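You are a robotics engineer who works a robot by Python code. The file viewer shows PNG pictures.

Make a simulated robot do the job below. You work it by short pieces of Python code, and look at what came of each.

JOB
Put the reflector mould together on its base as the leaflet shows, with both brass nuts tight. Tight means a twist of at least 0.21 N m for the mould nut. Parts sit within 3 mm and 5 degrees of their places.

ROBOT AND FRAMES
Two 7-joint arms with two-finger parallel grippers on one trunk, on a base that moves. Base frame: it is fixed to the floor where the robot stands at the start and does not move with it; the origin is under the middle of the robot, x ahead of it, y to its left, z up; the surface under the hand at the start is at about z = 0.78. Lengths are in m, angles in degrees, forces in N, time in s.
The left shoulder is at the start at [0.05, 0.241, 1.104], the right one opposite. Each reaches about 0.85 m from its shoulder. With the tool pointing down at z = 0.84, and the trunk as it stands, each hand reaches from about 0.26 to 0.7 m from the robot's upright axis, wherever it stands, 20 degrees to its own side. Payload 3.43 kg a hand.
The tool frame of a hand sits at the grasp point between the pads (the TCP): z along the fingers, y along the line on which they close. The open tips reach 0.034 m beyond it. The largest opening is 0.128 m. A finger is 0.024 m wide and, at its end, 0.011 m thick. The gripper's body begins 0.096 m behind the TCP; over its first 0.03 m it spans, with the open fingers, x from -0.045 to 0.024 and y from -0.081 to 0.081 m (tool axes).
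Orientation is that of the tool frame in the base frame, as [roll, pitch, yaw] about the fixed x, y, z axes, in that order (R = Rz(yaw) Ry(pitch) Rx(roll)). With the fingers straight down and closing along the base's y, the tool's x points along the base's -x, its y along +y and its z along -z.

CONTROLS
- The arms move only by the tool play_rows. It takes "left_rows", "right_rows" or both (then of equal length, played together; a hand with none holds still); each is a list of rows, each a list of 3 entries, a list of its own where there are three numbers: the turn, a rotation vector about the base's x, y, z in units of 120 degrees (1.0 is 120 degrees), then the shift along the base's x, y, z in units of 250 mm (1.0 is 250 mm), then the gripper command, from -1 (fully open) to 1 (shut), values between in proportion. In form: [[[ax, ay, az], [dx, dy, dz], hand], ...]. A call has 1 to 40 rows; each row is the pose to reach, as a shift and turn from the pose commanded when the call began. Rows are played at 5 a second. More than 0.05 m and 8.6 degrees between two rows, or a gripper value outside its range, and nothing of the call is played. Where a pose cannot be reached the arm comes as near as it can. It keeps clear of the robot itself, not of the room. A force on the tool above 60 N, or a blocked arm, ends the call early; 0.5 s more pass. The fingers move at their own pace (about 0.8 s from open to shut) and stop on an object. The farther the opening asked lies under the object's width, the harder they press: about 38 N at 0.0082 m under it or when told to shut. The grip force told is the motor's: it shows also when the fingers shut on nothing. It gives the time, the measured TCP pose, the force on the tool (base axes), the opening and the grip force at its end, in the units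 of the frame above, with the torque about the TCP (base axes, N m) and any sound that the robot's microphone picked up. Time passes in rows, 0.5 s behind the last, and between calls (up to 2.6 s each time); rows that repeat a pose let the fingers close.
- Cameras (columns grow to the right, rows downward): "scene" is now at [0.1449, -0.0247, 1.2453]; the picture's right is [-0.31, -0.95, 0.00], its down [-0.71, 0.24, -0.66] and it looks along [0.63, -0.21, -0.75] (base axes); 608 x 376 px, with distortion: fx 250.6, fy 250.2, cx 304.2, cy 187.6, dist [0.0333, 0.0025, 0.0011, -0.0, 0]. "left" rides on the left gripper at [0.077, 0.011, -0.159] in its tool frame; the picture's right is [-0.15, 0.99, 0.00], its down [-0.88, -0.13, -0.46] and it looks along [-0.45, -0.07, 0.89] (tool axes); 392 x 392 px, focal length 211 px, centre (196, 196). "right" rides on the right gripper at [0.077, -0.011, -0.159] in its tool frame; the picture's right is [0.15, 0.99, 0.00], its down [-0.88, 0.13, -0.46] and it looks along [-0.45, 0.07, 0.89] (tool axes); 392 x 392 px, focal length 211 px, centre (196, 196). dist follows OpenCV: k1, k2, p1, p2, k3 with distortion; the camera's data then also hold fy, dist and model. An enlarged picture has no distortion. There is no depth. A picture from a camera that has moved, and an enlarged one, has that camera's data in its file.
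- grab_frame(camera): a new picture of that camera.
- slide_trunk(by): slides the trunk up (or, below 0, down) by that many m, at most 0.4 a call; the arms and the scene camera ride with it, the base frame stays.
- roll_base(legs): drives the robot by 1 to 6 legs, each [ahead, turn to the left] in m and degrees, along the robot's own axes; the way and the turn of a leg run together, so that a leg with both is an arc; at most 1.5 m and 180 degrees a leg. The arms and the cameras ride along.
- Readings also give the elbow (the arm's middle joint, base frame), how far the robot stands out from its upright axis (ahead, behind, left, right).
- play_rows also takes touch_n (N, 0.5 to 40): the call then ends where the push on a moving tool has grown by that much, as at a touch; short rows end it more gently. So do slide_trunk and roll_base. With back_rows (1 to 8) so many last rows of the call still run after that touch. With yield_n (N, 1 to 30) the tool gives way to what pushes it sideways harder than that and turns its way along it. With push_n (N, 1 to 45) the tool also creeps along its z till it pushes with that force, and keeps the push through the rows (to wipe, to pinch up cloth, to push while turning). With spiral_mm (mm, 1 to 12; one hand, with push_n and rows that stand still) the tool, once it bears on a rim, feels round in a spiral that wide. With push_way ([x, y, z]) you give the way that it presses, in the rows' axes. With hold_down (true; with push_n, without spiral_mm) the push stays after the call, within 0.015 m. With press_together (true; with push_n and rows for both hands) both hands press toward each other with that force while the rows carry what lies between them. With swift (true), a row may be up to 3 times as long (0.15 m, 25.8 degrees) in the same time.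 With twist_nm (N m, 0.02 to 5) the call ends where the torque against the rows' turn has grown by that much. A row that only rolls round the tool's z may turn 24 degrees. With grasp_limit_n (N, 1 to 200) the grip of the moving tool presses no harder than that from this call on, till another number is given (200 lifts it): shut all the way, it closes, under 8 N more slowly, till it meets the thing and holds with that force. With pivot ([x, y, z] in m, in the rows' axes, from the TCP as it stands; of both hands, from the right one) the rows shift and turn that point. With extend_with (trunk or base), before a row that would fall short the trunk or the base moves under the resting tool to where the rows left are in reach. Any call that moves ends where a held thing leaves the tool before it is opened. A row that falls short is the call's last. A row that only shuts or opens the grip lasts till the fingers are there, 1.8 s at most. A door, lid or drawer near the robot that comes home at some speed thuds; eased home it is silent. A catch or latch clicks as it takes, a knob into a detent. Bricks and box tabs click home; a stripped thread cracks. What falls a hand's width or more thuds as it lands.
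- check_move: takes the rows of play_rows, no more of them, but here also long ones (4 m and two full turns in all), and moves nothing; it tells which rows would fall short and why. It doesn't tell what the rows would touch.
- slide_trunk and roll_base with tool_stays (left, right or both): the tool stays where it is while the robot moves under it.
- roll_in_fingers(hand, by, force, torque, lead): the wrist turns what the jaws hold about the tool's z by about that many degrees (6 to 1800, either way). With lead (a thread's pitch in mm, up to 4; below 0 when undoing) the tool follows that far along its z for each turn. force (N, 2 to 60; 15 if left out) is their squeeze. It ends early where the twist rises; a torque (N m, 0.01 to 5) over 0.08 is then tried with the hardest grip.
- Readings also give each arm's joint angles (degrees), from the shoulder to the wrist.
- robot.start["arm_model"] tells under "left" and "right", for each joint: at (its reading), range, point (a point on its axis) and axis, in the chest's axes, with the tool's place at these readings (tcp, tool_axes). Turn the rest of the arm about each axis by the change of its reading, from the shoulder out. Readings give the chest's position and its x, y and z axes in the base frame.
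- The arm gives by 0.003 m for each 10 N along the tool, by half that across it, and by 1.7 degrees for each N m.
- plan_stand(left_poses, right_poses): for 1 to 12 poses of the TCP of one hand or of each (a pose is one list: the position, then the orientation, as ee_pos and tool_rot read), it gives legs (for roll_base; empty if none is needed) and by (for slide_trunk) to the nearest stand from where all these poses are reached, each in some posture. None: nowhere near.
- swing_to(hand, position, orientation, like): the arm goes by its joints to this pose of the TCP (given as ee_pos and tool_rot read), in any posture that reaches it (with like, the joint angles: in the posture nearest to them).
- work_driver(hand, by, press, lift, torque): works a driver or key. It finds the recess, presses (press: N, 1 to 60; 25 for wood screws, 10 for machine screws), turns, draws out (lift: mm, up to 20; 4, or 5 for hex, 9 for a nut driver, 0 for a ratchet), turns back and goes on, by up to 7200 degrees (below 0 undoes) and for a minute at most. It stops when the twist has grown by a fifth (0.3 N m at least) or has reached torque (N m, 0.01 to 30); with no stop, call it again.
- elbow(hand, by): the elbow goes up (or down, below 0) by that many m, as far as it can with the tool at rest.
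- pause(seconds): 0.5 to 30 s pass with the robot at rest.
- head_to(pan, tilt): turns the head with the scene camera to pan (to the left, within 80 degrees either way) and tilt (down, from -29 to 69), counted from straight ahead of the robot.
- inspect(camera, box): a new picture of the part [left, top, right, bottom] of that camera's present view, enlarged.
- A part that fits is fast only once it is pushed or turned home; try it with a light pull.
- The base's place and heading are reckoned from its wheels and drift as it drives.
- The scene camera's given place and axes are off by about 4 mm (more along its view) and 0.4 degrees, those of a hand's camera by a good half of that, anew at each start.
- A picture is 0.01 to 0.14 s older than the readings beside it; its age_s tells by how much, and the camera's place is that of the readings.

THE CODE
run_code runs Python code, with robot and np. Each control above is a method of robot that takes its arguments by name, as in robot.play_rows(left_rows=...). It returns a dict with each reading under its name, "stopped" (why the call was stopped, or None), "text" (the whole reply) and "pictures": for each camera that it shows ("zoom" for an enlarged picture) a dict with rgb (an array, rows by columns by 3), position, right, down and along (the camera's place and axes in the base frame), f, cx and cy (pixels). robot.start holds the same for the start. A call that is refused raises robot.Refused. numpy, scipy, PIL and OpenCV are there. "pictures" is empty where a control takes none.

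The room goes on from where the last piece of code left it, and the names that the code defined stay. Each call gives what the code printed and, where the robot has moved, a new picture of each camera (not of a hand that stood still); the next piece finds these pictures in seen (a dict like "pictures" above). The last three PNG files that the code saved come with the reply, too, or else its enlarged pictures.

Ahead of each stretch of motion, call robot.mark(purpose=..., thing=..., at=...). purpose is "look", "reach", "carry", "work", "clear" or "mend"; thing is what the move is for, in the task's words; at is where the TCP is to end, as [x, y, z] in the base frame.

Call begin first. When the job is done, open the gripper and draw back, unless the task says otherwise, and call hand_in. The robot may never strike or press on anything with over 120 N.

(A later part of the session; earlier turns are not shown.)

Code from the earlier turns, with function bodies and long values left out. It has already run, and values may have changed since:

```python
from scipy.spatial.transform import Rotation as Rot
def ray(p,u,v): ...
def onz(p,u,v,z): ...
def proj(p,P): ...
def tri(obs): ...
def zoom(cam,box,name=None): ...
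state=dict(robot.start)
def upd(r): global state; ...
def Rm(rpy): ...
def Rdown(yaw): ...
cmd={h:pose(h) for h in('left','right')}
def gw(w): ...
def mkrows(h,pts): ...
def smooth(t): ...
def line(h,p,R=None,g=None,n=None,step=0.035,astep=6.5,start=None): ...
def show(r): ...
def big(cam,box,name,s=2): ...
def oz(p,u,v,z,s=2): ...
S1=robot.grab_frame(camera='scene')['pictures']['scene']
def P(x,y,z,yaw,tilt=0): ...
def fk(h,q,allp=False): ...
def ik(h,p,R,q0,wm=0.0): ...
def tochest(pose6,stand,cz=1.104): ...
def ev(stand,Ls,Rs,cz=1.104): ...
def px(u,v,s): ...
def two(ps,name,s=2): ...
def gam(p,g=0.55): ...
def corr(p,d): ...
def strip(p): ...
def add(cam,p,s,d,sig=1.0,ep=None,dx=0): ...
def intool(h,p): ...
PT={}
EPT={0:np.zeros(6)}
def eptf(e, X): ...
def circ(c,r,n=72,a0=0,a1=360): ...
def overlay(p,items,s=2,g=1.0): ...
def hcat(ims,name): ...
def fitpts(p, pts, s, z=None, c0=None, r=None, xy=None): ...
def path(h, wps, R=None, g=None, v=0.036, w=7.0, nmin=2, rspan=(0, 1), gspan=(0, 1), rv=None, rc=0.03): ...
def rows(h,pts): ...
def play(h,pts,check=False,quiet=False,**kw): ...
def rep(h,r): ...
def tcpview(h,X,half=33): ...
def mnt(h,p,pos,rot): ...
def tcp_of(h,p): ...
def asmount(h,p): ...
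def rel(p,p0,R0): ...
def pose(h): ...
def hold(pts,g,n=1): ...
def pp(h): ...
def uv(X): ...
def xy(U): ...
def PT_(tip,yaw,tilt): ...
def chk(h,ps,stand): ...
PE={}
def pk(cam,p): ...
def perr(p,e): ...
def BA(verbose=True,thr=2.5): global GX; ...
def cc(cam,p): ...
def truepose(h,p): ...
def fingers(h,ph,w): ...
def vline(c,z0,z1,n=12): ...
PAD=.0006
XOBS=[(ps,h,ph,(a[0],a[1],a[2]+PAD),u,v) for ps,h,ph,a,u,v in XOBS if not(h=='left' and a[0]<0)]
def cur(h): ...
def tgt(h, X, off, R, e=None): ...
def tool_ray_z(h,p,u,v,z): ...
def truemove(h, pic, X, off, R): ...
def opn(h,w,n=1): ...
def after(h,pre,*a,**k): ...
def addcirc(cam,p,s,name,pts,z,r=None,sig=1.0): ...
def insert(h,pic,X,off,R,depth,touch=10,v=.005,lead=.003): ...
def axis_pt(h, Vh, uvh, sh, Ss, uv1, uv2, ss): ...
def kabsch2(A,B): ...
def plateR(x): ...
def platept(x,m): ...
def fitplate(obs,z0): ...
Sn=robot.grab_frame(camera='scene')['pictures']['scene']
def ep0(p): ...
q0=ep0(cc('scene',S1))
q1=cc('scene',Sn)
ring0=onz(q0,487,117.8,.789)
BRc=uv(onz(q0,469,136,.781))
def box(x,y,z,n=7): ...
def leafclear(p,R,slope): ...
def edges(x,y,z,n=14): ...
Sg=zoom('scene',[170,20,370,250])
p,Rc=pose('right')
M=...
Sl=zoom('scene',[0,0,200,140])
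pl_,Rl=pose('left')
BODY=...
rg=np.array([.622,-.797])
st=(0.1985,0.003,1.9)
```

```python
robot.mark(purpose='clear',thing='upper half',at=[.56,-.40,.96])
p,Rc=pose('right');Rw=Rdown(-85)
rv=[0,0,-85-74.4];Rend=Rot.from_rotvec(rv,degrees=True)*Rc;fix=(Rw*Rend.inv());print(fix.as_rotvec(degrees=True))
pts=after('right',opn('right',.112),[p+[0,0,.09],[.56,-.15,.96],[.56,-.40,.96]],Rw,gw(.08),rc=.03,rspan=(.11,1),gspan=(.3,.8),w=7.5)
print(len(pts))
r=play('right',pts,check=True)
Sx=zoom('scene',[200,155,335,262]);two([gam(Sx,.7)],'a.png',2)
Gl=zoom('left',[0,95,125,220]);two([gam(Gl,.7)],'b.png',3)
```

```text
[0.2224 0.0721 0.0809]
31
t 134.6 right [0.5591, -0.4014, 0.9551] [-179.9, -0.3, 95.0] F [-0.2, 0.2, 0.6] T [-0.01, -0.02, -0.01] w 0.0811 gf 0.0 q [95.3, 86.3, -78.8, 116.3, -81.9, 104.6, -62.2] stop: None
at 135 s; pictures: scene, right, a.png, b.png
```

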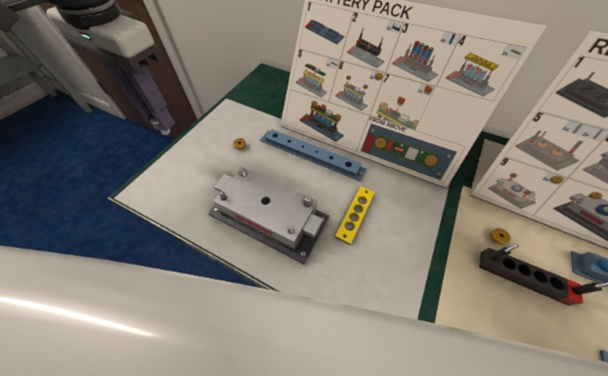

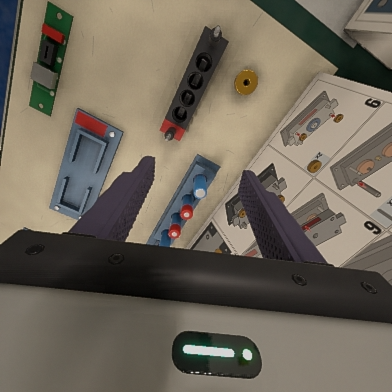

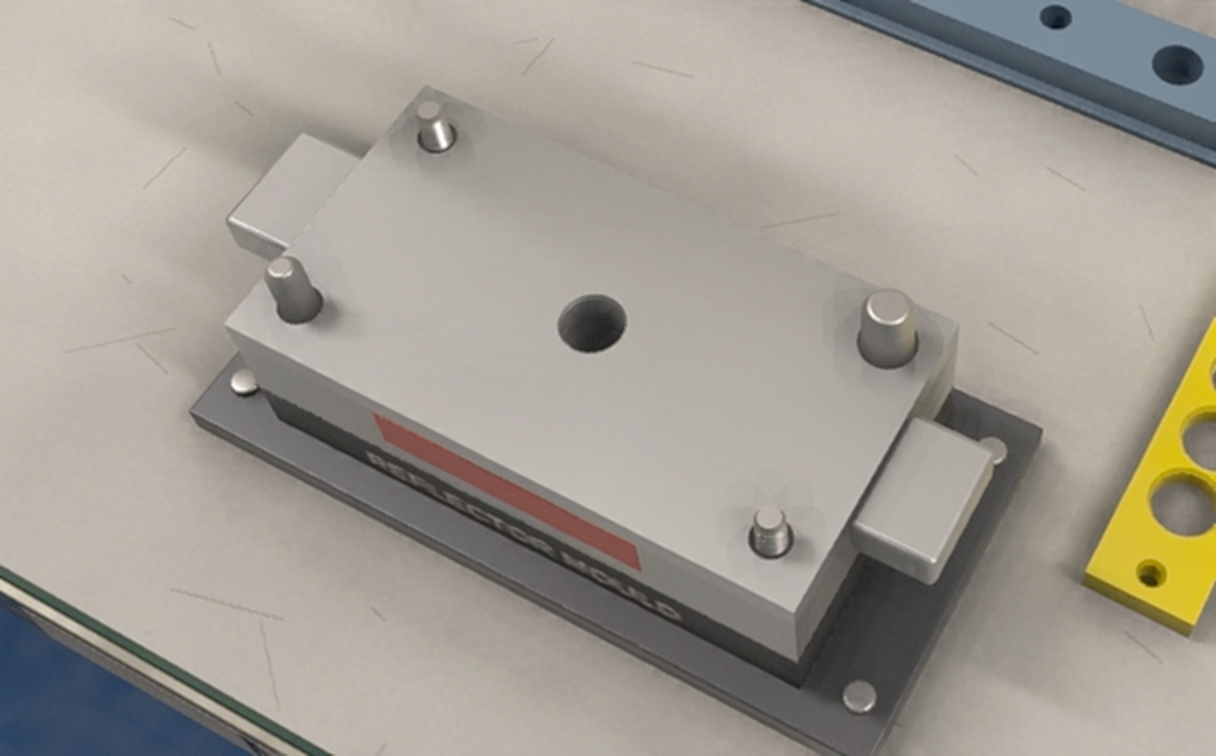

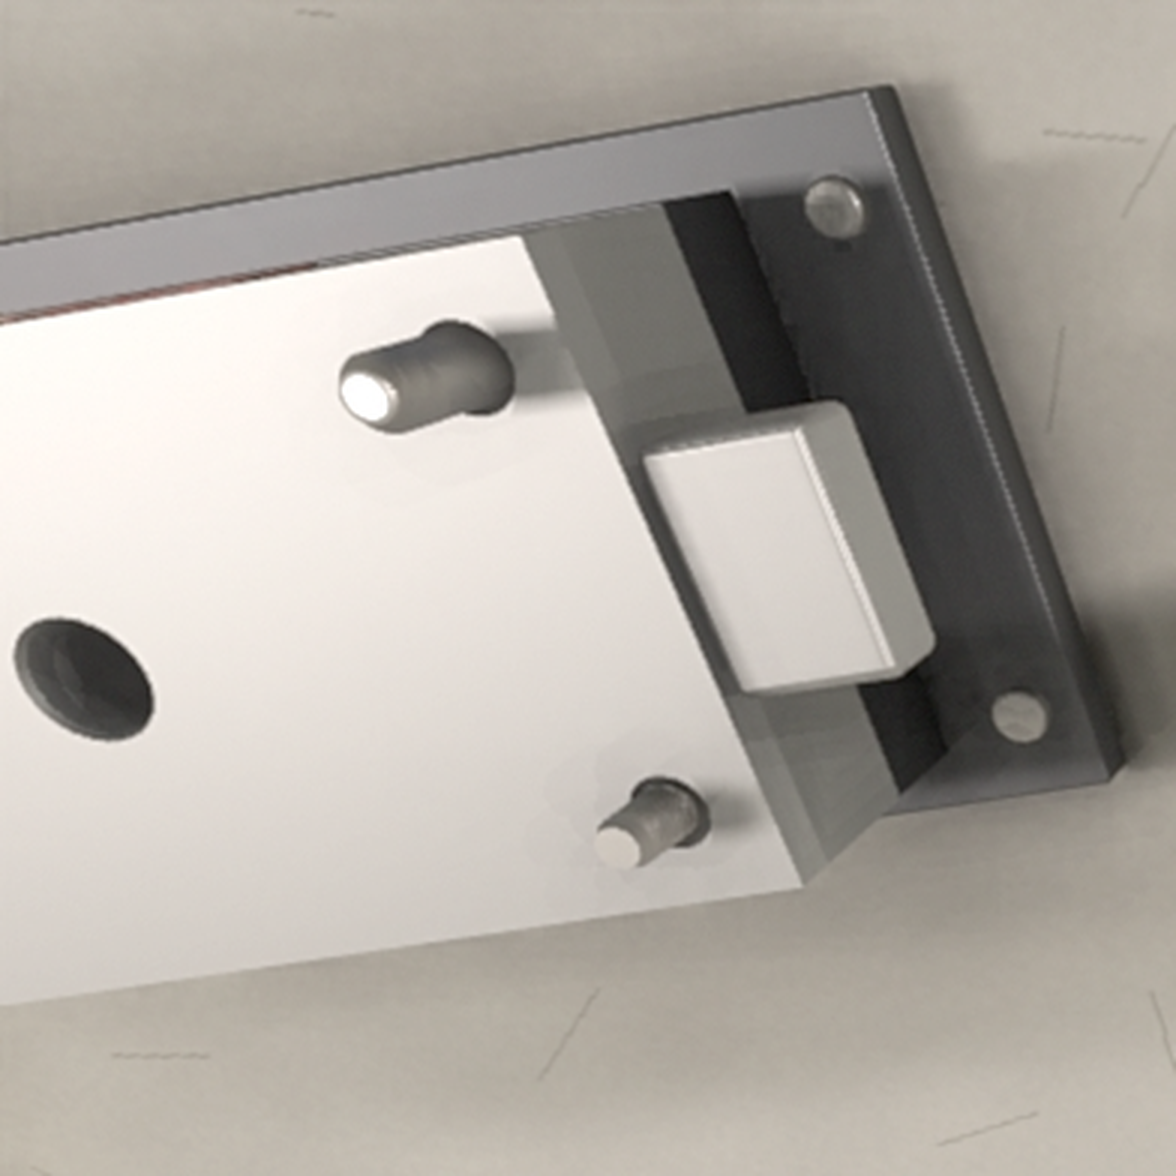

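```python
add('scene',Sx,2,dict(Pcen=(592,323),sBL=(429,109),sFR=(770,518),scFL=(245,380),scFR=(859,695),yN=(1150,573),hBr=(1056,17),gThin2=(281,267),gThick2=(888,304)))
add('left',Gl,3,dict(Pcen=(84,680),sBL=(617,847),scFL=(833,206),scBL=(1020,716),gThin2=(365,396)))
BA(False);print(PT['Pcen'],PT['gThin2'],PT['sBL'],PT['sFR'])
c=np.r_[PT['Pcen'][:2],.8425]
robot.mark(purpose='carry',thing='sprue bush',at=[c[0],c[1],.88])
r=play('left',path('left',[[c[0],c[1],.938],[c[0],c[1],.906]],Rdown(-16),rc=.025,v=.032),check=True);p1,R1=pp('left')
Vh2=tcpview('left',c+[0,0,.02],33);Sh2=tcpview('scene',c+[0,0,.015],20);Vw=zoom('left',[70,50,330,310])
overlay(cc('left',Vh2),[circ(c,.009,36)],3,.7).save('a.png');overlay(cc('scene',Sh2),[circ(c,.009,36)],2,.7).save('b.png');two([gam(Vw,.8)],'c.png',3)
```

```text
[0.5515 0.1338 0.8428] [0.5402 0.2101 0.8612] [0.5998 0.1936 0.8549] [0.5028 0.0738 0.8552]
t 137.2 left [0.5514, 0.1334, 0.9052] [180.0, -0.2, 163.9] F [-0.5, -1.1, -1.0] T [0.03, -0.01, 0.0] w 0.0268 gf 38.0 q [102.6, 37.6, -95.8, 121.6, 99.6, -86.5, 65.3] stop: None
left TCP [0.552  0.1347 0.9051] [179.907   -0.0744 164.2334]
at 137 s; pictures: scene, left, a.png, b.png, c.png
```

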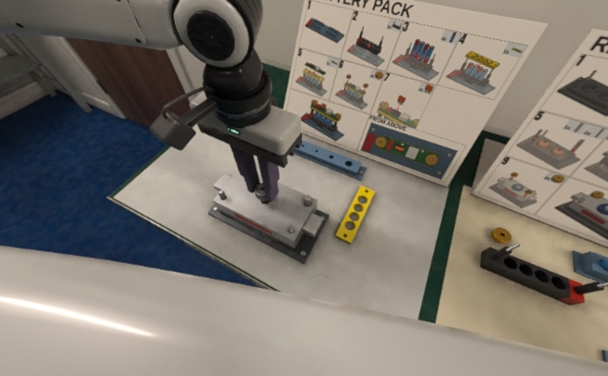

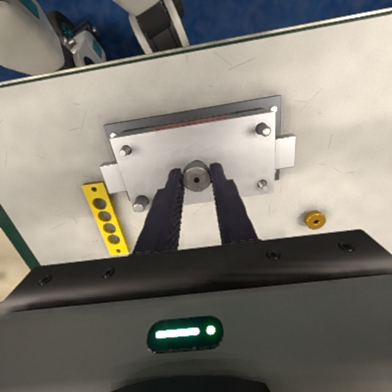

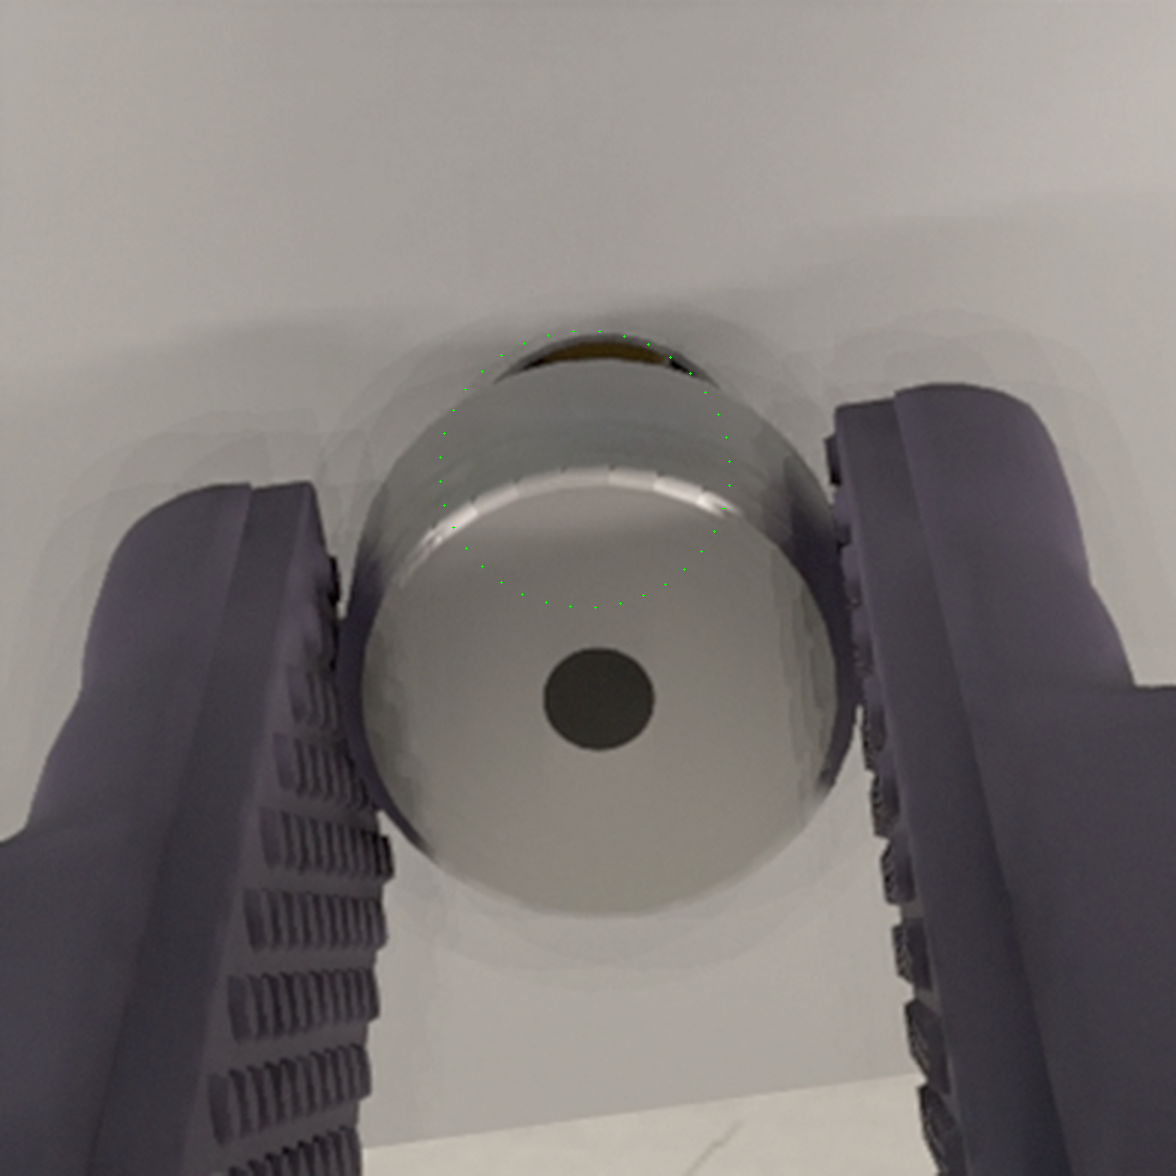

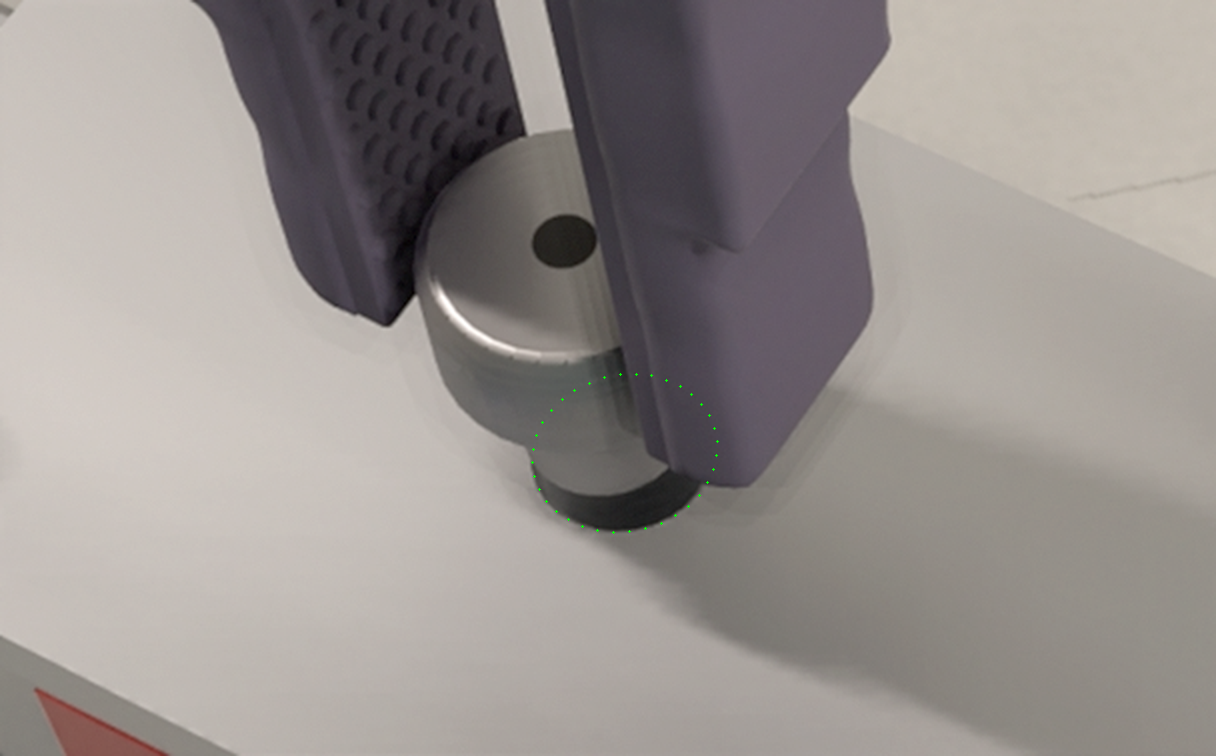

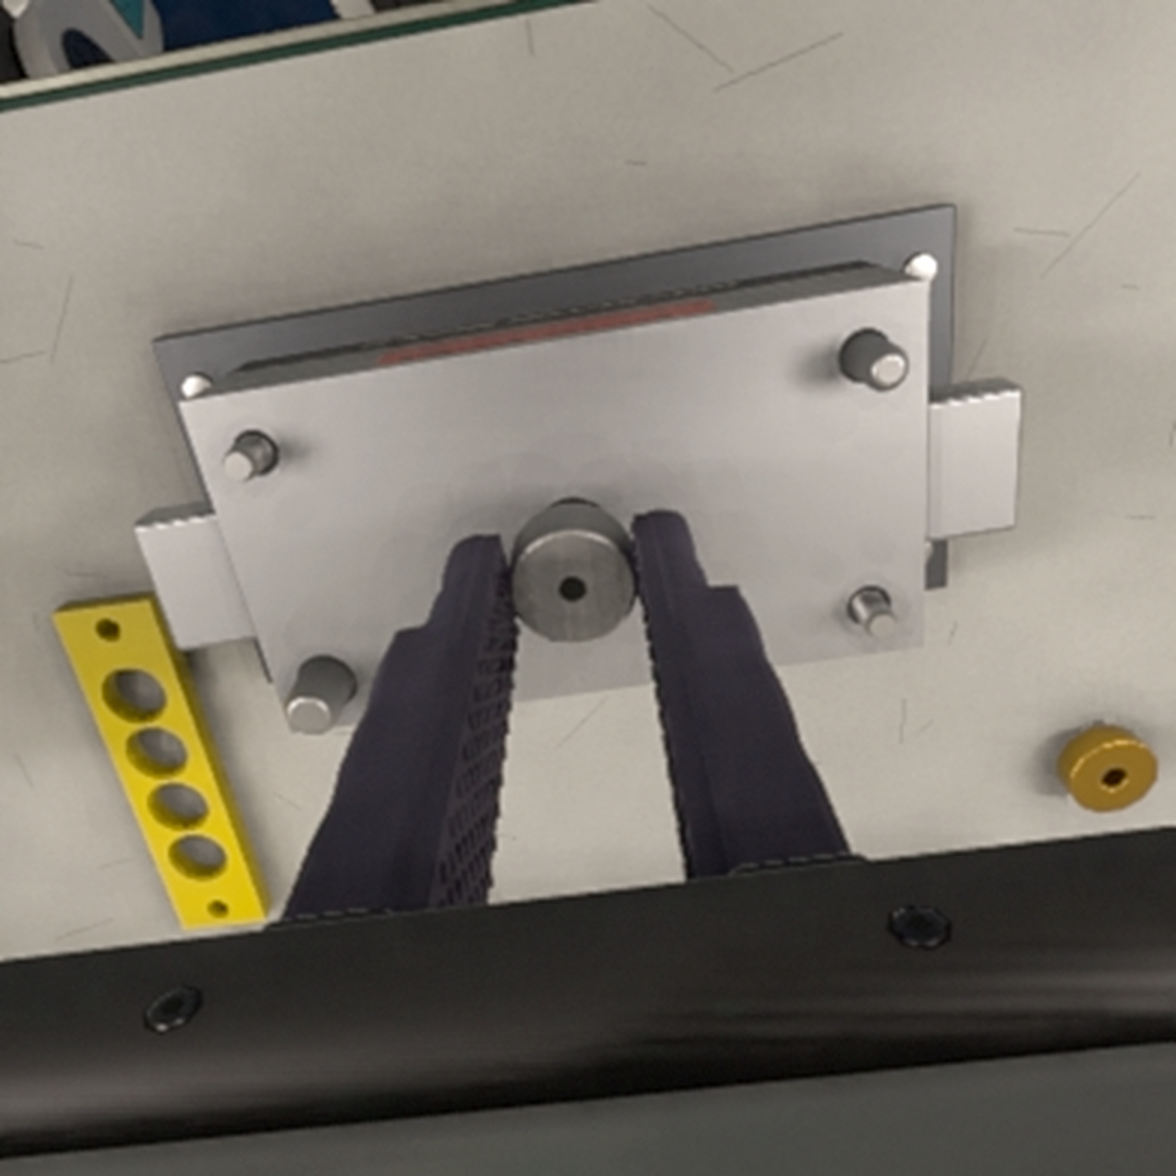

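```python
add('left',Vw,3,dict(sFR=(236,466),sBL=(881,625),gThin2=(886,370),gThick2=(309,712),yN=(107,629),yF=(218,908),y1=(134,695),nL=(1113,777)),.5)
addcirc('left',Vh2,3,'Pcen',[(495,381),(540,346),(602,333),(665,347),(716,386)],.8428,r=.009)
addcirc('scene',Sh2,2,'Pcen',[(531,470),(550,508),(612,530),(665,518),(700,487)],.8428,r=.009)
hw=state['left_width']/2+PAD
XOBS.append((strip(Sh2),'left',strip(Vh2),(1,1,hw),*px(389,326,2)));XOBS.append((strip(Sh2),'left',strip(Vh2),(1,-1,hw),*px(648,452,2)))
BA(False)
p0,R0=truepose('left',Vh2);print(PE[pk('left',Vh2)][:3]*1000,'hole',PT['Pcen'],'in tool',R0.inv().apply(PT['Pcen']-p0))
X,e=tri([(cc('left',Vh2),*px(599,699,3)),(cc('scene',Sh2),*px(564,241,2))]);a2=R0.inv().apply(X-p0);print('bush top',a2,e)
print('shank end',fitpts(cc('scene',Sh2),[(528,450),(545,480),(600,496),(645,486),(668,467)],2,c0=[0,0,.85],xy=X[:2]))
assert np.linalg.norm(a2-[0,0,.0225])<.003
robot.mark(purpose='work',thing='sprue bush',at=[*PT['Pcen'][:2],.88])
r=insert('left',Vh2,[*PT['Pcen'][:2],.8428],[a2[0],a2[1],a2[2]+.035],Rdown(-16),.0235,touch=10,v=.004,lead=.002)
Vi=tcpview('left',c+[0,0,.012],33);Si=tcpview('scene',c+[0,0,.01],20);two([gam(Vi,.7),gam(Si,.7)],'a.png')
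```

```text
Pcen [0.552  0.1348 0.8428] 0.009 0.08
Pcen [0.5515 0.1341 0.8428] 0.009 0.11
[-0.0482 -0.5553 -0.1879] hole [0.5517 0.1341 0.8431] in tool [0.0001 0.     0.0618]
bush top [ 0.0013 -0.0001  0.0231] [0.0001 0.0001]
shank end (array([0.5506, 0.1343, 0.8499]), np.float64(0.008080318127661258), np.float64(0.00028217957571686873))
shift to entry [ 0.0011 -0.0002 -0.004 ]
t 139.3 left [0.5526, 0.1338, 0.8799] [-180.0, 0.0, 163.4] F [-0.2, 1.1, 5.0] T [-0.01, 0.05, 0.0] w 0.0268 gf 37.9 q [99.7, 37.4, -97.7, 121.7, 95.7, -84.4, 65.0] stop: None
left TCP [0.5521 0.1343 0.8796] [-179.9841    0.0223  163.5398]
depth about 0.02141823362214057 side [-0.001  -0.0003]
at 139 s; pictures: scene, left, a.png
```

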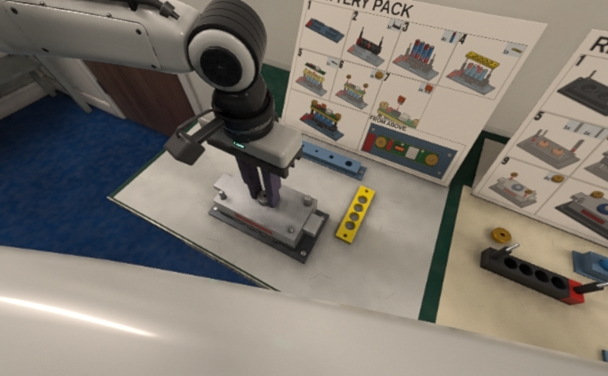

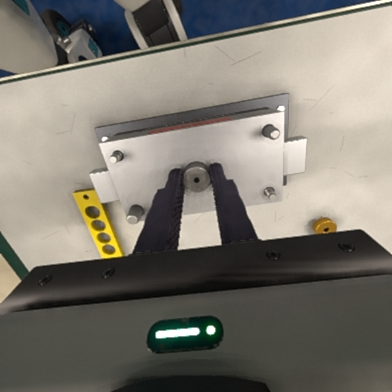

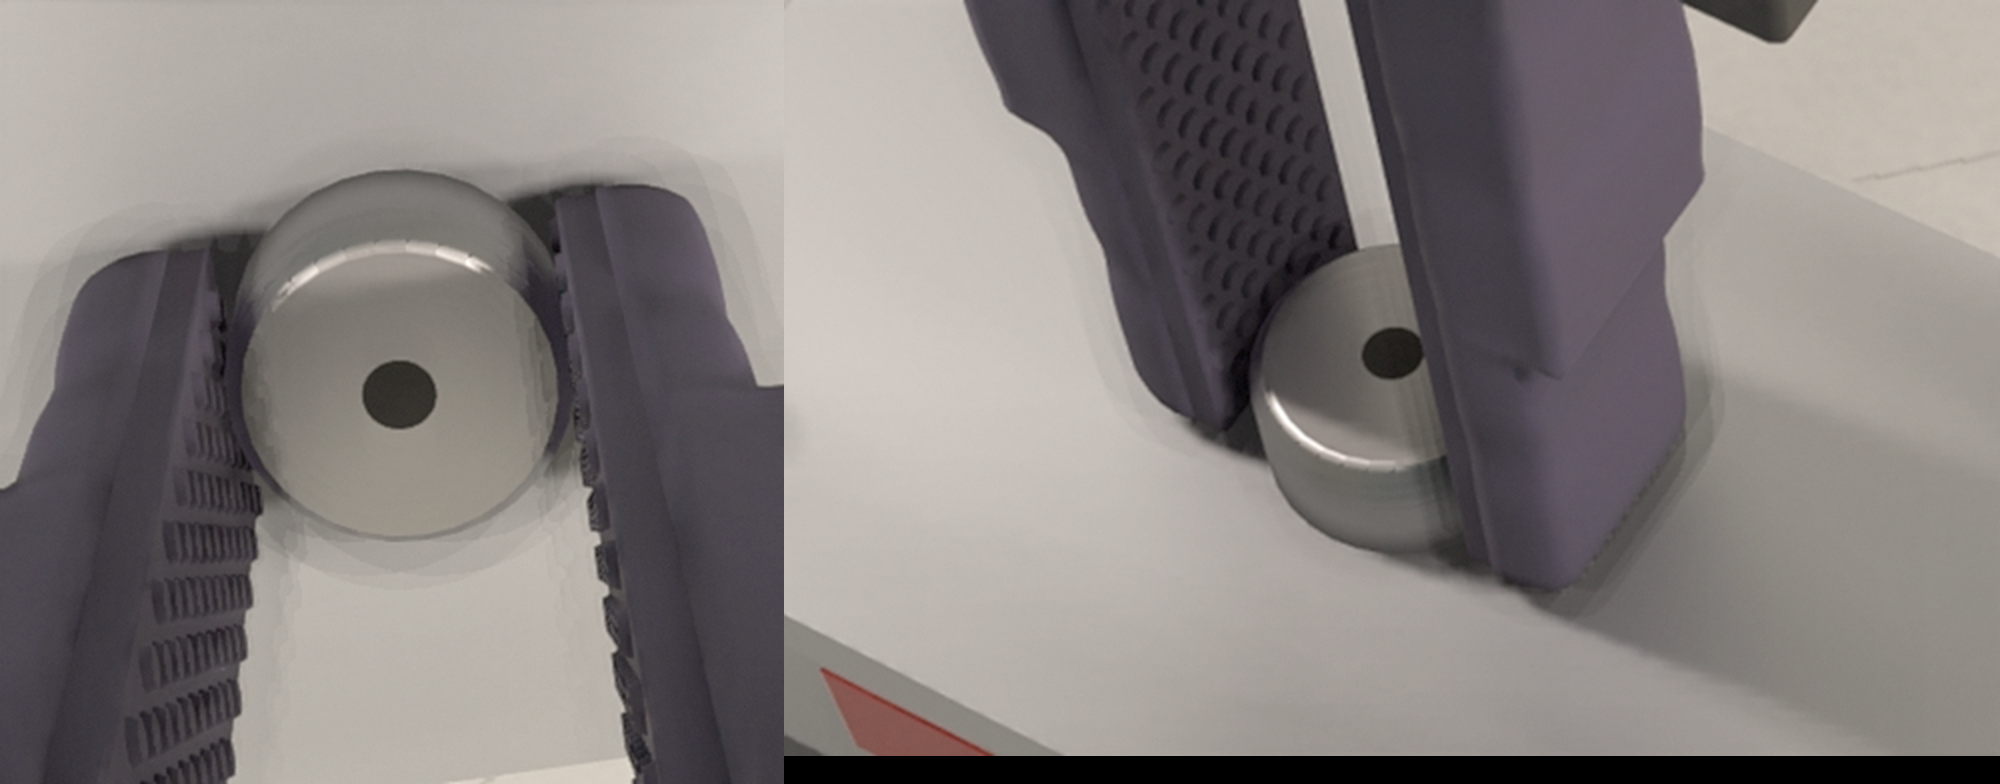

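```python
t=PT['nL'];robot.mark(purpose='reach',thing='brass nut',at=[t[0],t[1],t[2]+.024])
p,R=pose('left')
pts=after('left',opn('left',.042),[p+[0,0,.05],[t[0]-.01,t[1]-.008,.92],[t[0],t[1],t[2]+.034+.014]],Rdown(-16),gw(.048),rc=.03,gspan=(.2,.7))
r=play('left',pts,check=True);pp('left')
Va=tcpview('left',t,38);Sa=tcpview('scene',t+[0,0,.005],20);Vw=zoom('left',[0,0,280,280])
hcat([overlay(cc('left',Va),[circ(t,.004,24)],2,.8),overlay(cc('left',Vw),[],2,.8)],'a.png');overlay(cc('scene',Sa),[circ(t,.004,24)],2,.7).save('b.png')
Sx=zoom('scene',[215,165,325,245]);b=np.r_[PT['Pcen'][:2],.8428]
overlay(cc('scene',Sx),[circ(b,.0138,36),circ(b+[0,0,.0145],.003,12)],2,.8).save('c.png')
```

```text
t 143.0 left [0.7219, 0.2572, 0.8383] [179.7, -0.1, 164.1] F [0.4, 0.5, 0.2] T [0.01, 0.02, 0.0] w 0.0479 gf 0.0 q [93.4, 39.9, -99.6, 83.5, 93.2, -83.1, 25.2] stop: None
left TCP [0.7217 0.2571 0.839 ] [179.7281  -0.0879 164.0835]
at 143 s; pictures: scene, left, a.png, b.png, c.png
```

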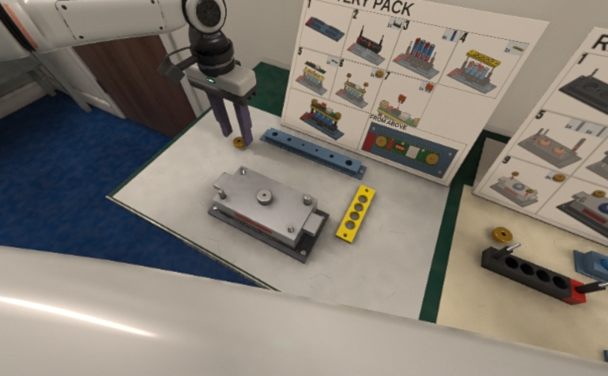

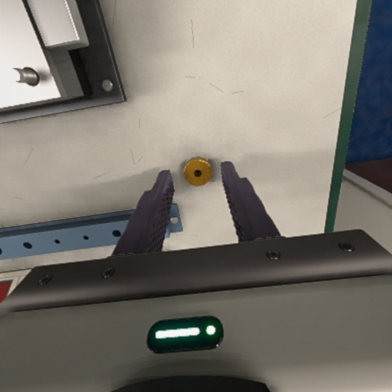

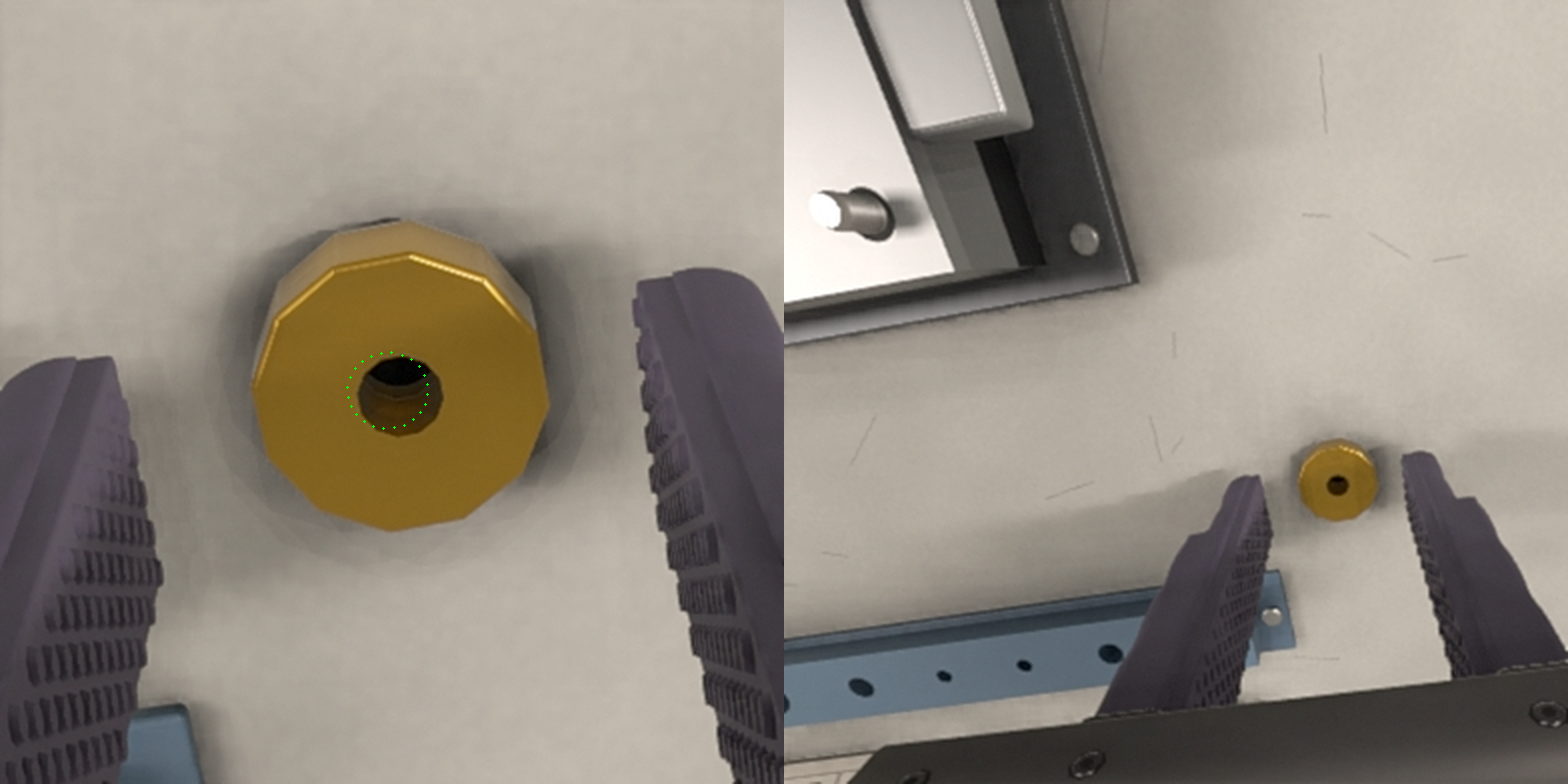

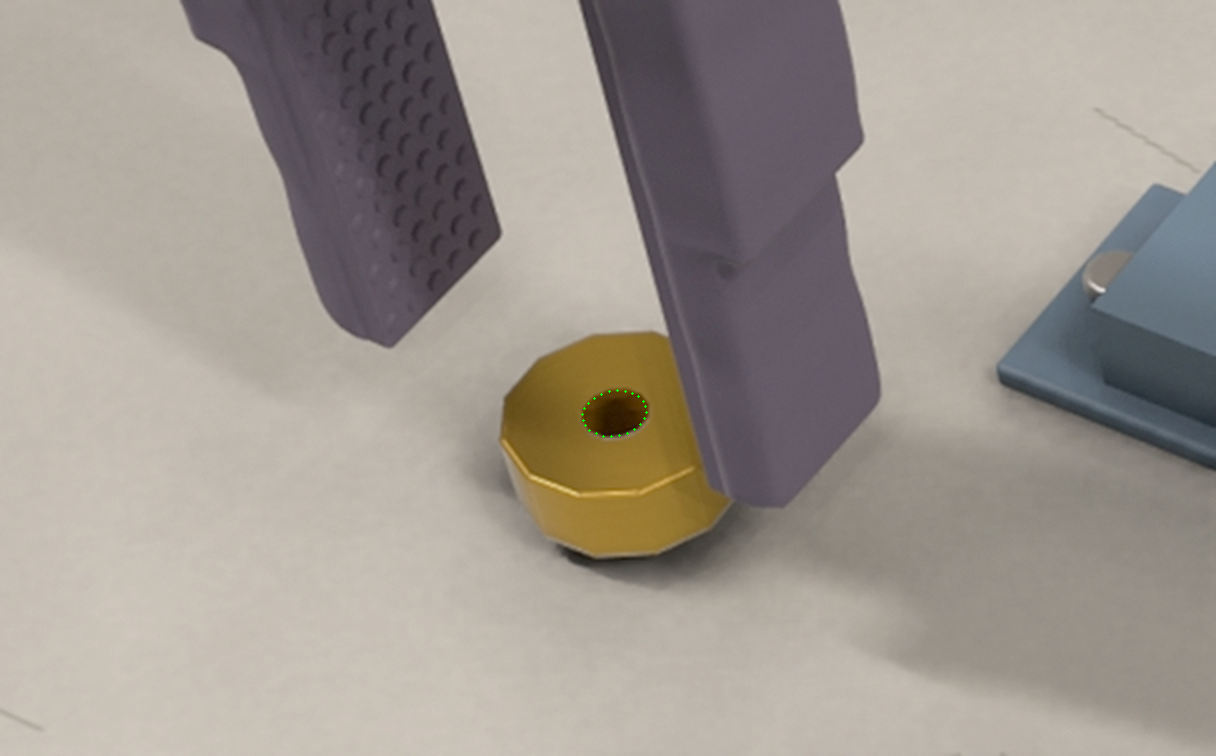

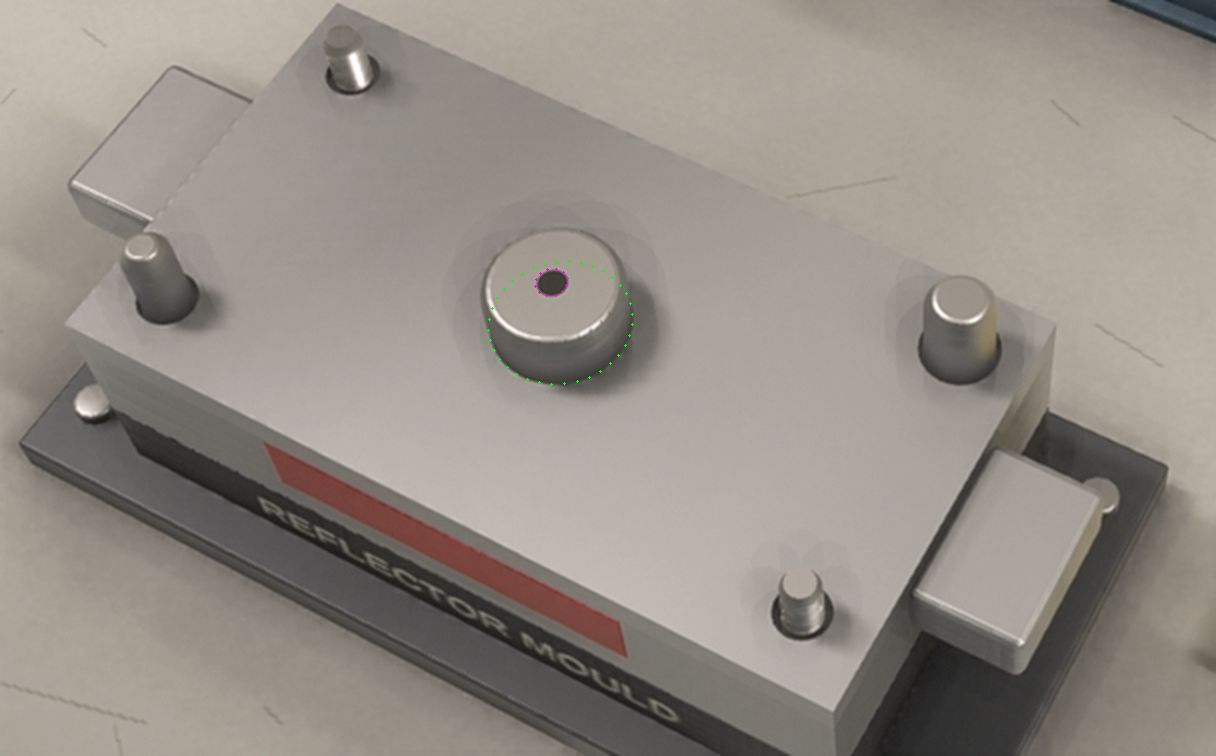

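```python
add('left',Va,2,dict(nL=(400,395)));add('left',Vw,2,dict(scBL=(1084,239),sBL=(825,211),hB1=(1024,665),hB2=(944,676),hBr=(861,687),hTn=(1110,653)),.5,dx=784)
add('scene',Sa,2,dict(nL=(615,413)))
hw=state['left_width']/2+PAD
XOBS.append((strip(Sa),'left',strip(Va),(1,1,hw),*px(391,348,2)));XOBS.append((strip(Sa),'left',strip(Va),(-1,1,hw),*px(501,235,2)));XOBS.append((strip(Sa),'left',strip(Va),(1,-1,hw),*px(711,487,2)))
BA(False);t=PT['nL'];print(t)
q=cc('left',Va);vs=[(253,388),(392,531),(466,518),(526,472),(549,403),(535,330),(308,513),(266,456)]
W=np.array([onz(q,*px(*v_,2),t[2]-.0005)-t for v_ in vs]);ang=np.degrees(np.arctan2(W[:,1],W[:,0]));print(np.linalg.norm(W[:,:2],axis=1),ang%30)
qs=cc('scene',Sa)
for a_,b_ in[((578,494),(597,556)),((638,493),(657,552)),((526,474),(546,537))]:
    A=onz(qs,*px(*a_,2),t[2]-.0005);o,d=ray(qs,*px(*b_,2));print('side bottom z',(o+d*((A-o)[:2]@d[:2])/(d[:2]@d[:2]))[2])
Z1=tcpview('scene',t-[0,0,.01],10);Z2=tcpview('left',t,14);two([gam(Z1,.5),gam(Z2,.45)],'a.png')
```

```text
[0.7216 0.2577 0.7945]
[0.0145 0.0152 0.0154 0.0156 0.0151 0.0149 0.0161 0.015 ] [3.7476 3.2076 2.5095 2.0133 1.2495 1.5339 0.4489 2.6177]
side bottom z 0.7825614943630959
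side bottom z 0.78304356493378
side bottom z 0.7823999810936294
at 143 s; pictures: a.png
```

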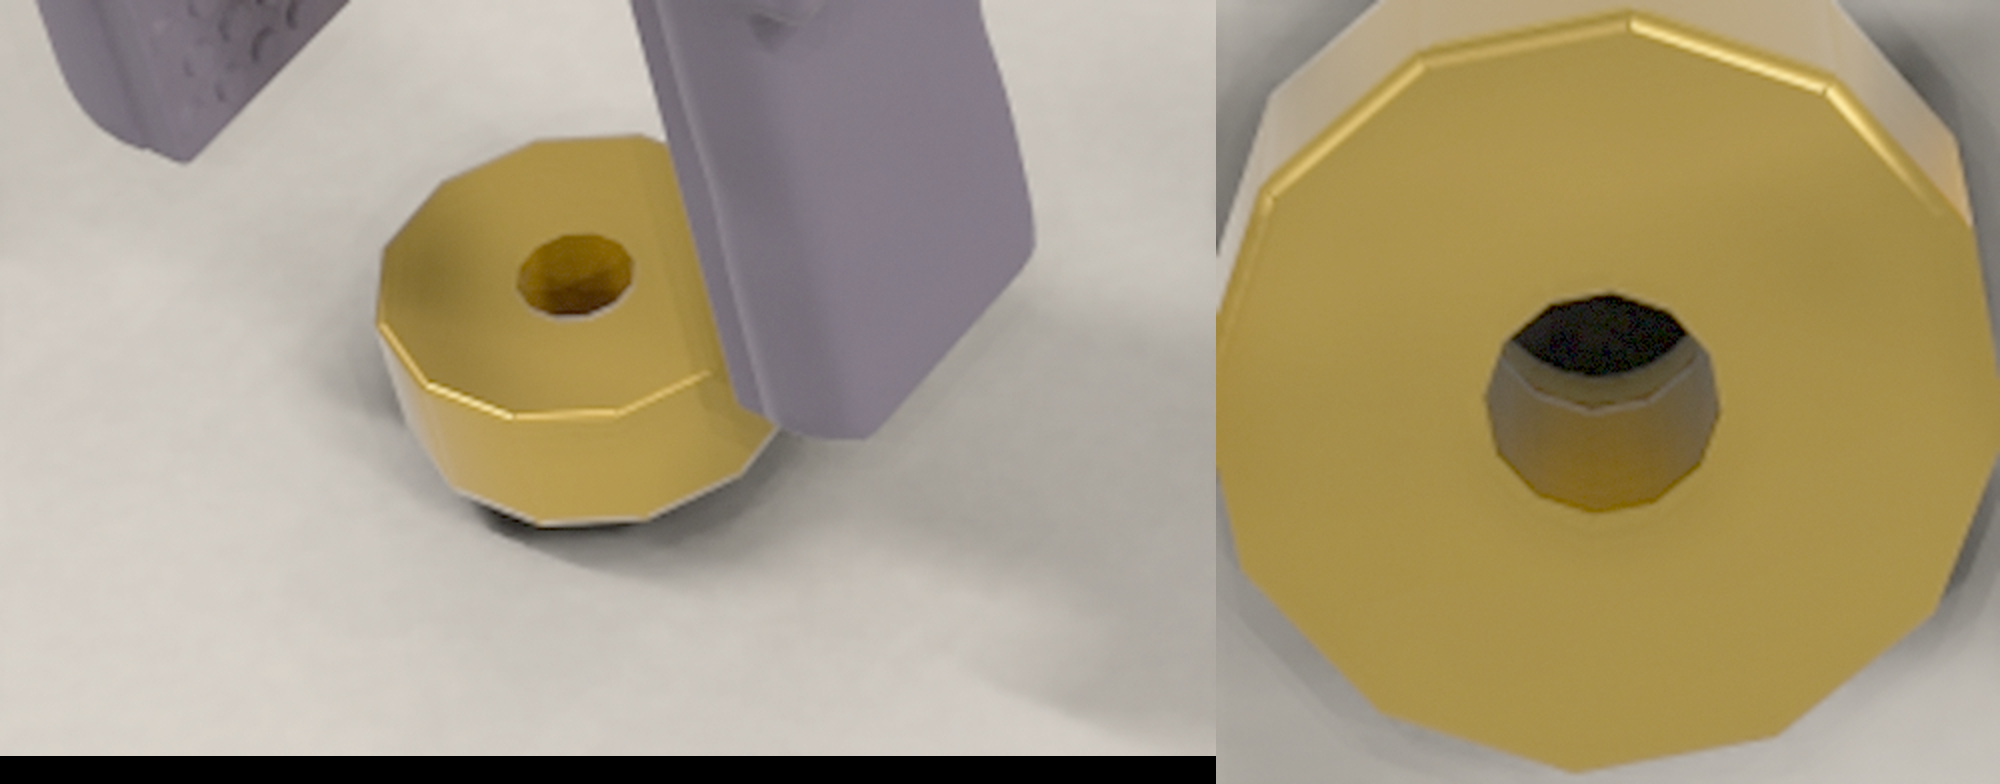

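```python
def Rt(yaw,tilt): return Rdown(yaw)*Rot.from_euler('y',-tilt,degrees=True)
RR=Rt(152,-22);tip=np.array([rg[0],rg[1],.825]);T=tip-RR.apply([0,0,.034]);print(T,RR.apply([0,0,1]))
pts=path('right',[[.565,-.72,.935],T],RR,gw(.082),rc=.06,rspan=(0,.8),w=7.2)
print(len(pts),[int(1000*leafclear(a,b,.53)) for a,b,_ in pts])
print('lowest tip',[round((a+b.apply(BODY))[:,2].min(),3) for a,b,_ in pts])
cmd['right']=pose('right');print(robot.check_move(right_rows=mkrows('right',pts))['text'])
```

```text
[ 0.6108 -0.791   0.8565] [ 0.3308 -0.1759 -0.9272]
27 [103, 101, 98, 94, 90, 85, 78, 72, 67, 62, 58, 54, 51, 49, 47, 50, 48, 38, 22, 4, 9, 10, 15, 20, 24, 25, 26]
lowest tip [np.float64(0.921), np.float64(0.92), np.float64(0.919), np.float64(0.917), np.float64(0.915), np.float64(0.913), np.float64(0.911), np.float64(0.909), np.float64(0.907), np.float64(0.905), np.float64(0.904), np.float64(0.902), np.float64(0.901), np.float64(0.9), np.float64(0.899), np.float64(0.899), np.float64(0.897), np.float64(0.893), np.float64(0.886), np.float64(0.877), np.float64(0.865), np.float64(0.852), np.float64(0.84), np.float64(0.832), np.float64(0.825), np.float64(0.822), np.float64(0.821)]
every row is in reach
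at 143 s; pictures: scene
```

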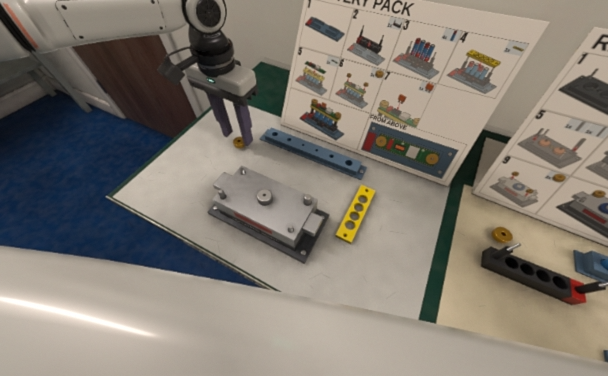

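```python
pts=path('right',[[.55,-.62,.955],[.575,-.785,.93],T],RR,gw(.082),rc=.05,rspan=(0,.72),w=7.2)
cl=[int(1000*leafclear(a,b,.53)) for a,b,_ in pts];print(len(pts),cl)
assert min(cl)>=20
robot.mark(purpose='reach',thing='blue ring',at=[float(T[0]),float(T[1]),.818])
r=play('right',pts,check=True);pp('right')
Va=tcpview('right',[*rg,.79],60);two([gam(Va,.6)],'a.png',3)
```

```text
30 [103, 102, 100, 98, 95, 92, 87, 83, 79, 75, 73, 71, 69, 66, 64, 61, 61, 55, 44, 31, 23, 28, 36, 35, 32, 30, 28, 27, 26, 26]
t 149.5 right [0.6114, -0.7911, 0.8552] [179.9, -22.0, -28.1] F [0.2, 0.0, -0.5] T [-0.03, 0.0, 0.01] w 0.0811 gf 0.0 q [81.6, 84.3, -87.0, 42.5, -81.7, 64.3, -13.2] stop: None
right TCP [ 0.6101 -0.7894  0.856 ] [-179.9865  -21.9382  -28.1719]
at 150 s; pictures: scene, right, a.png
```

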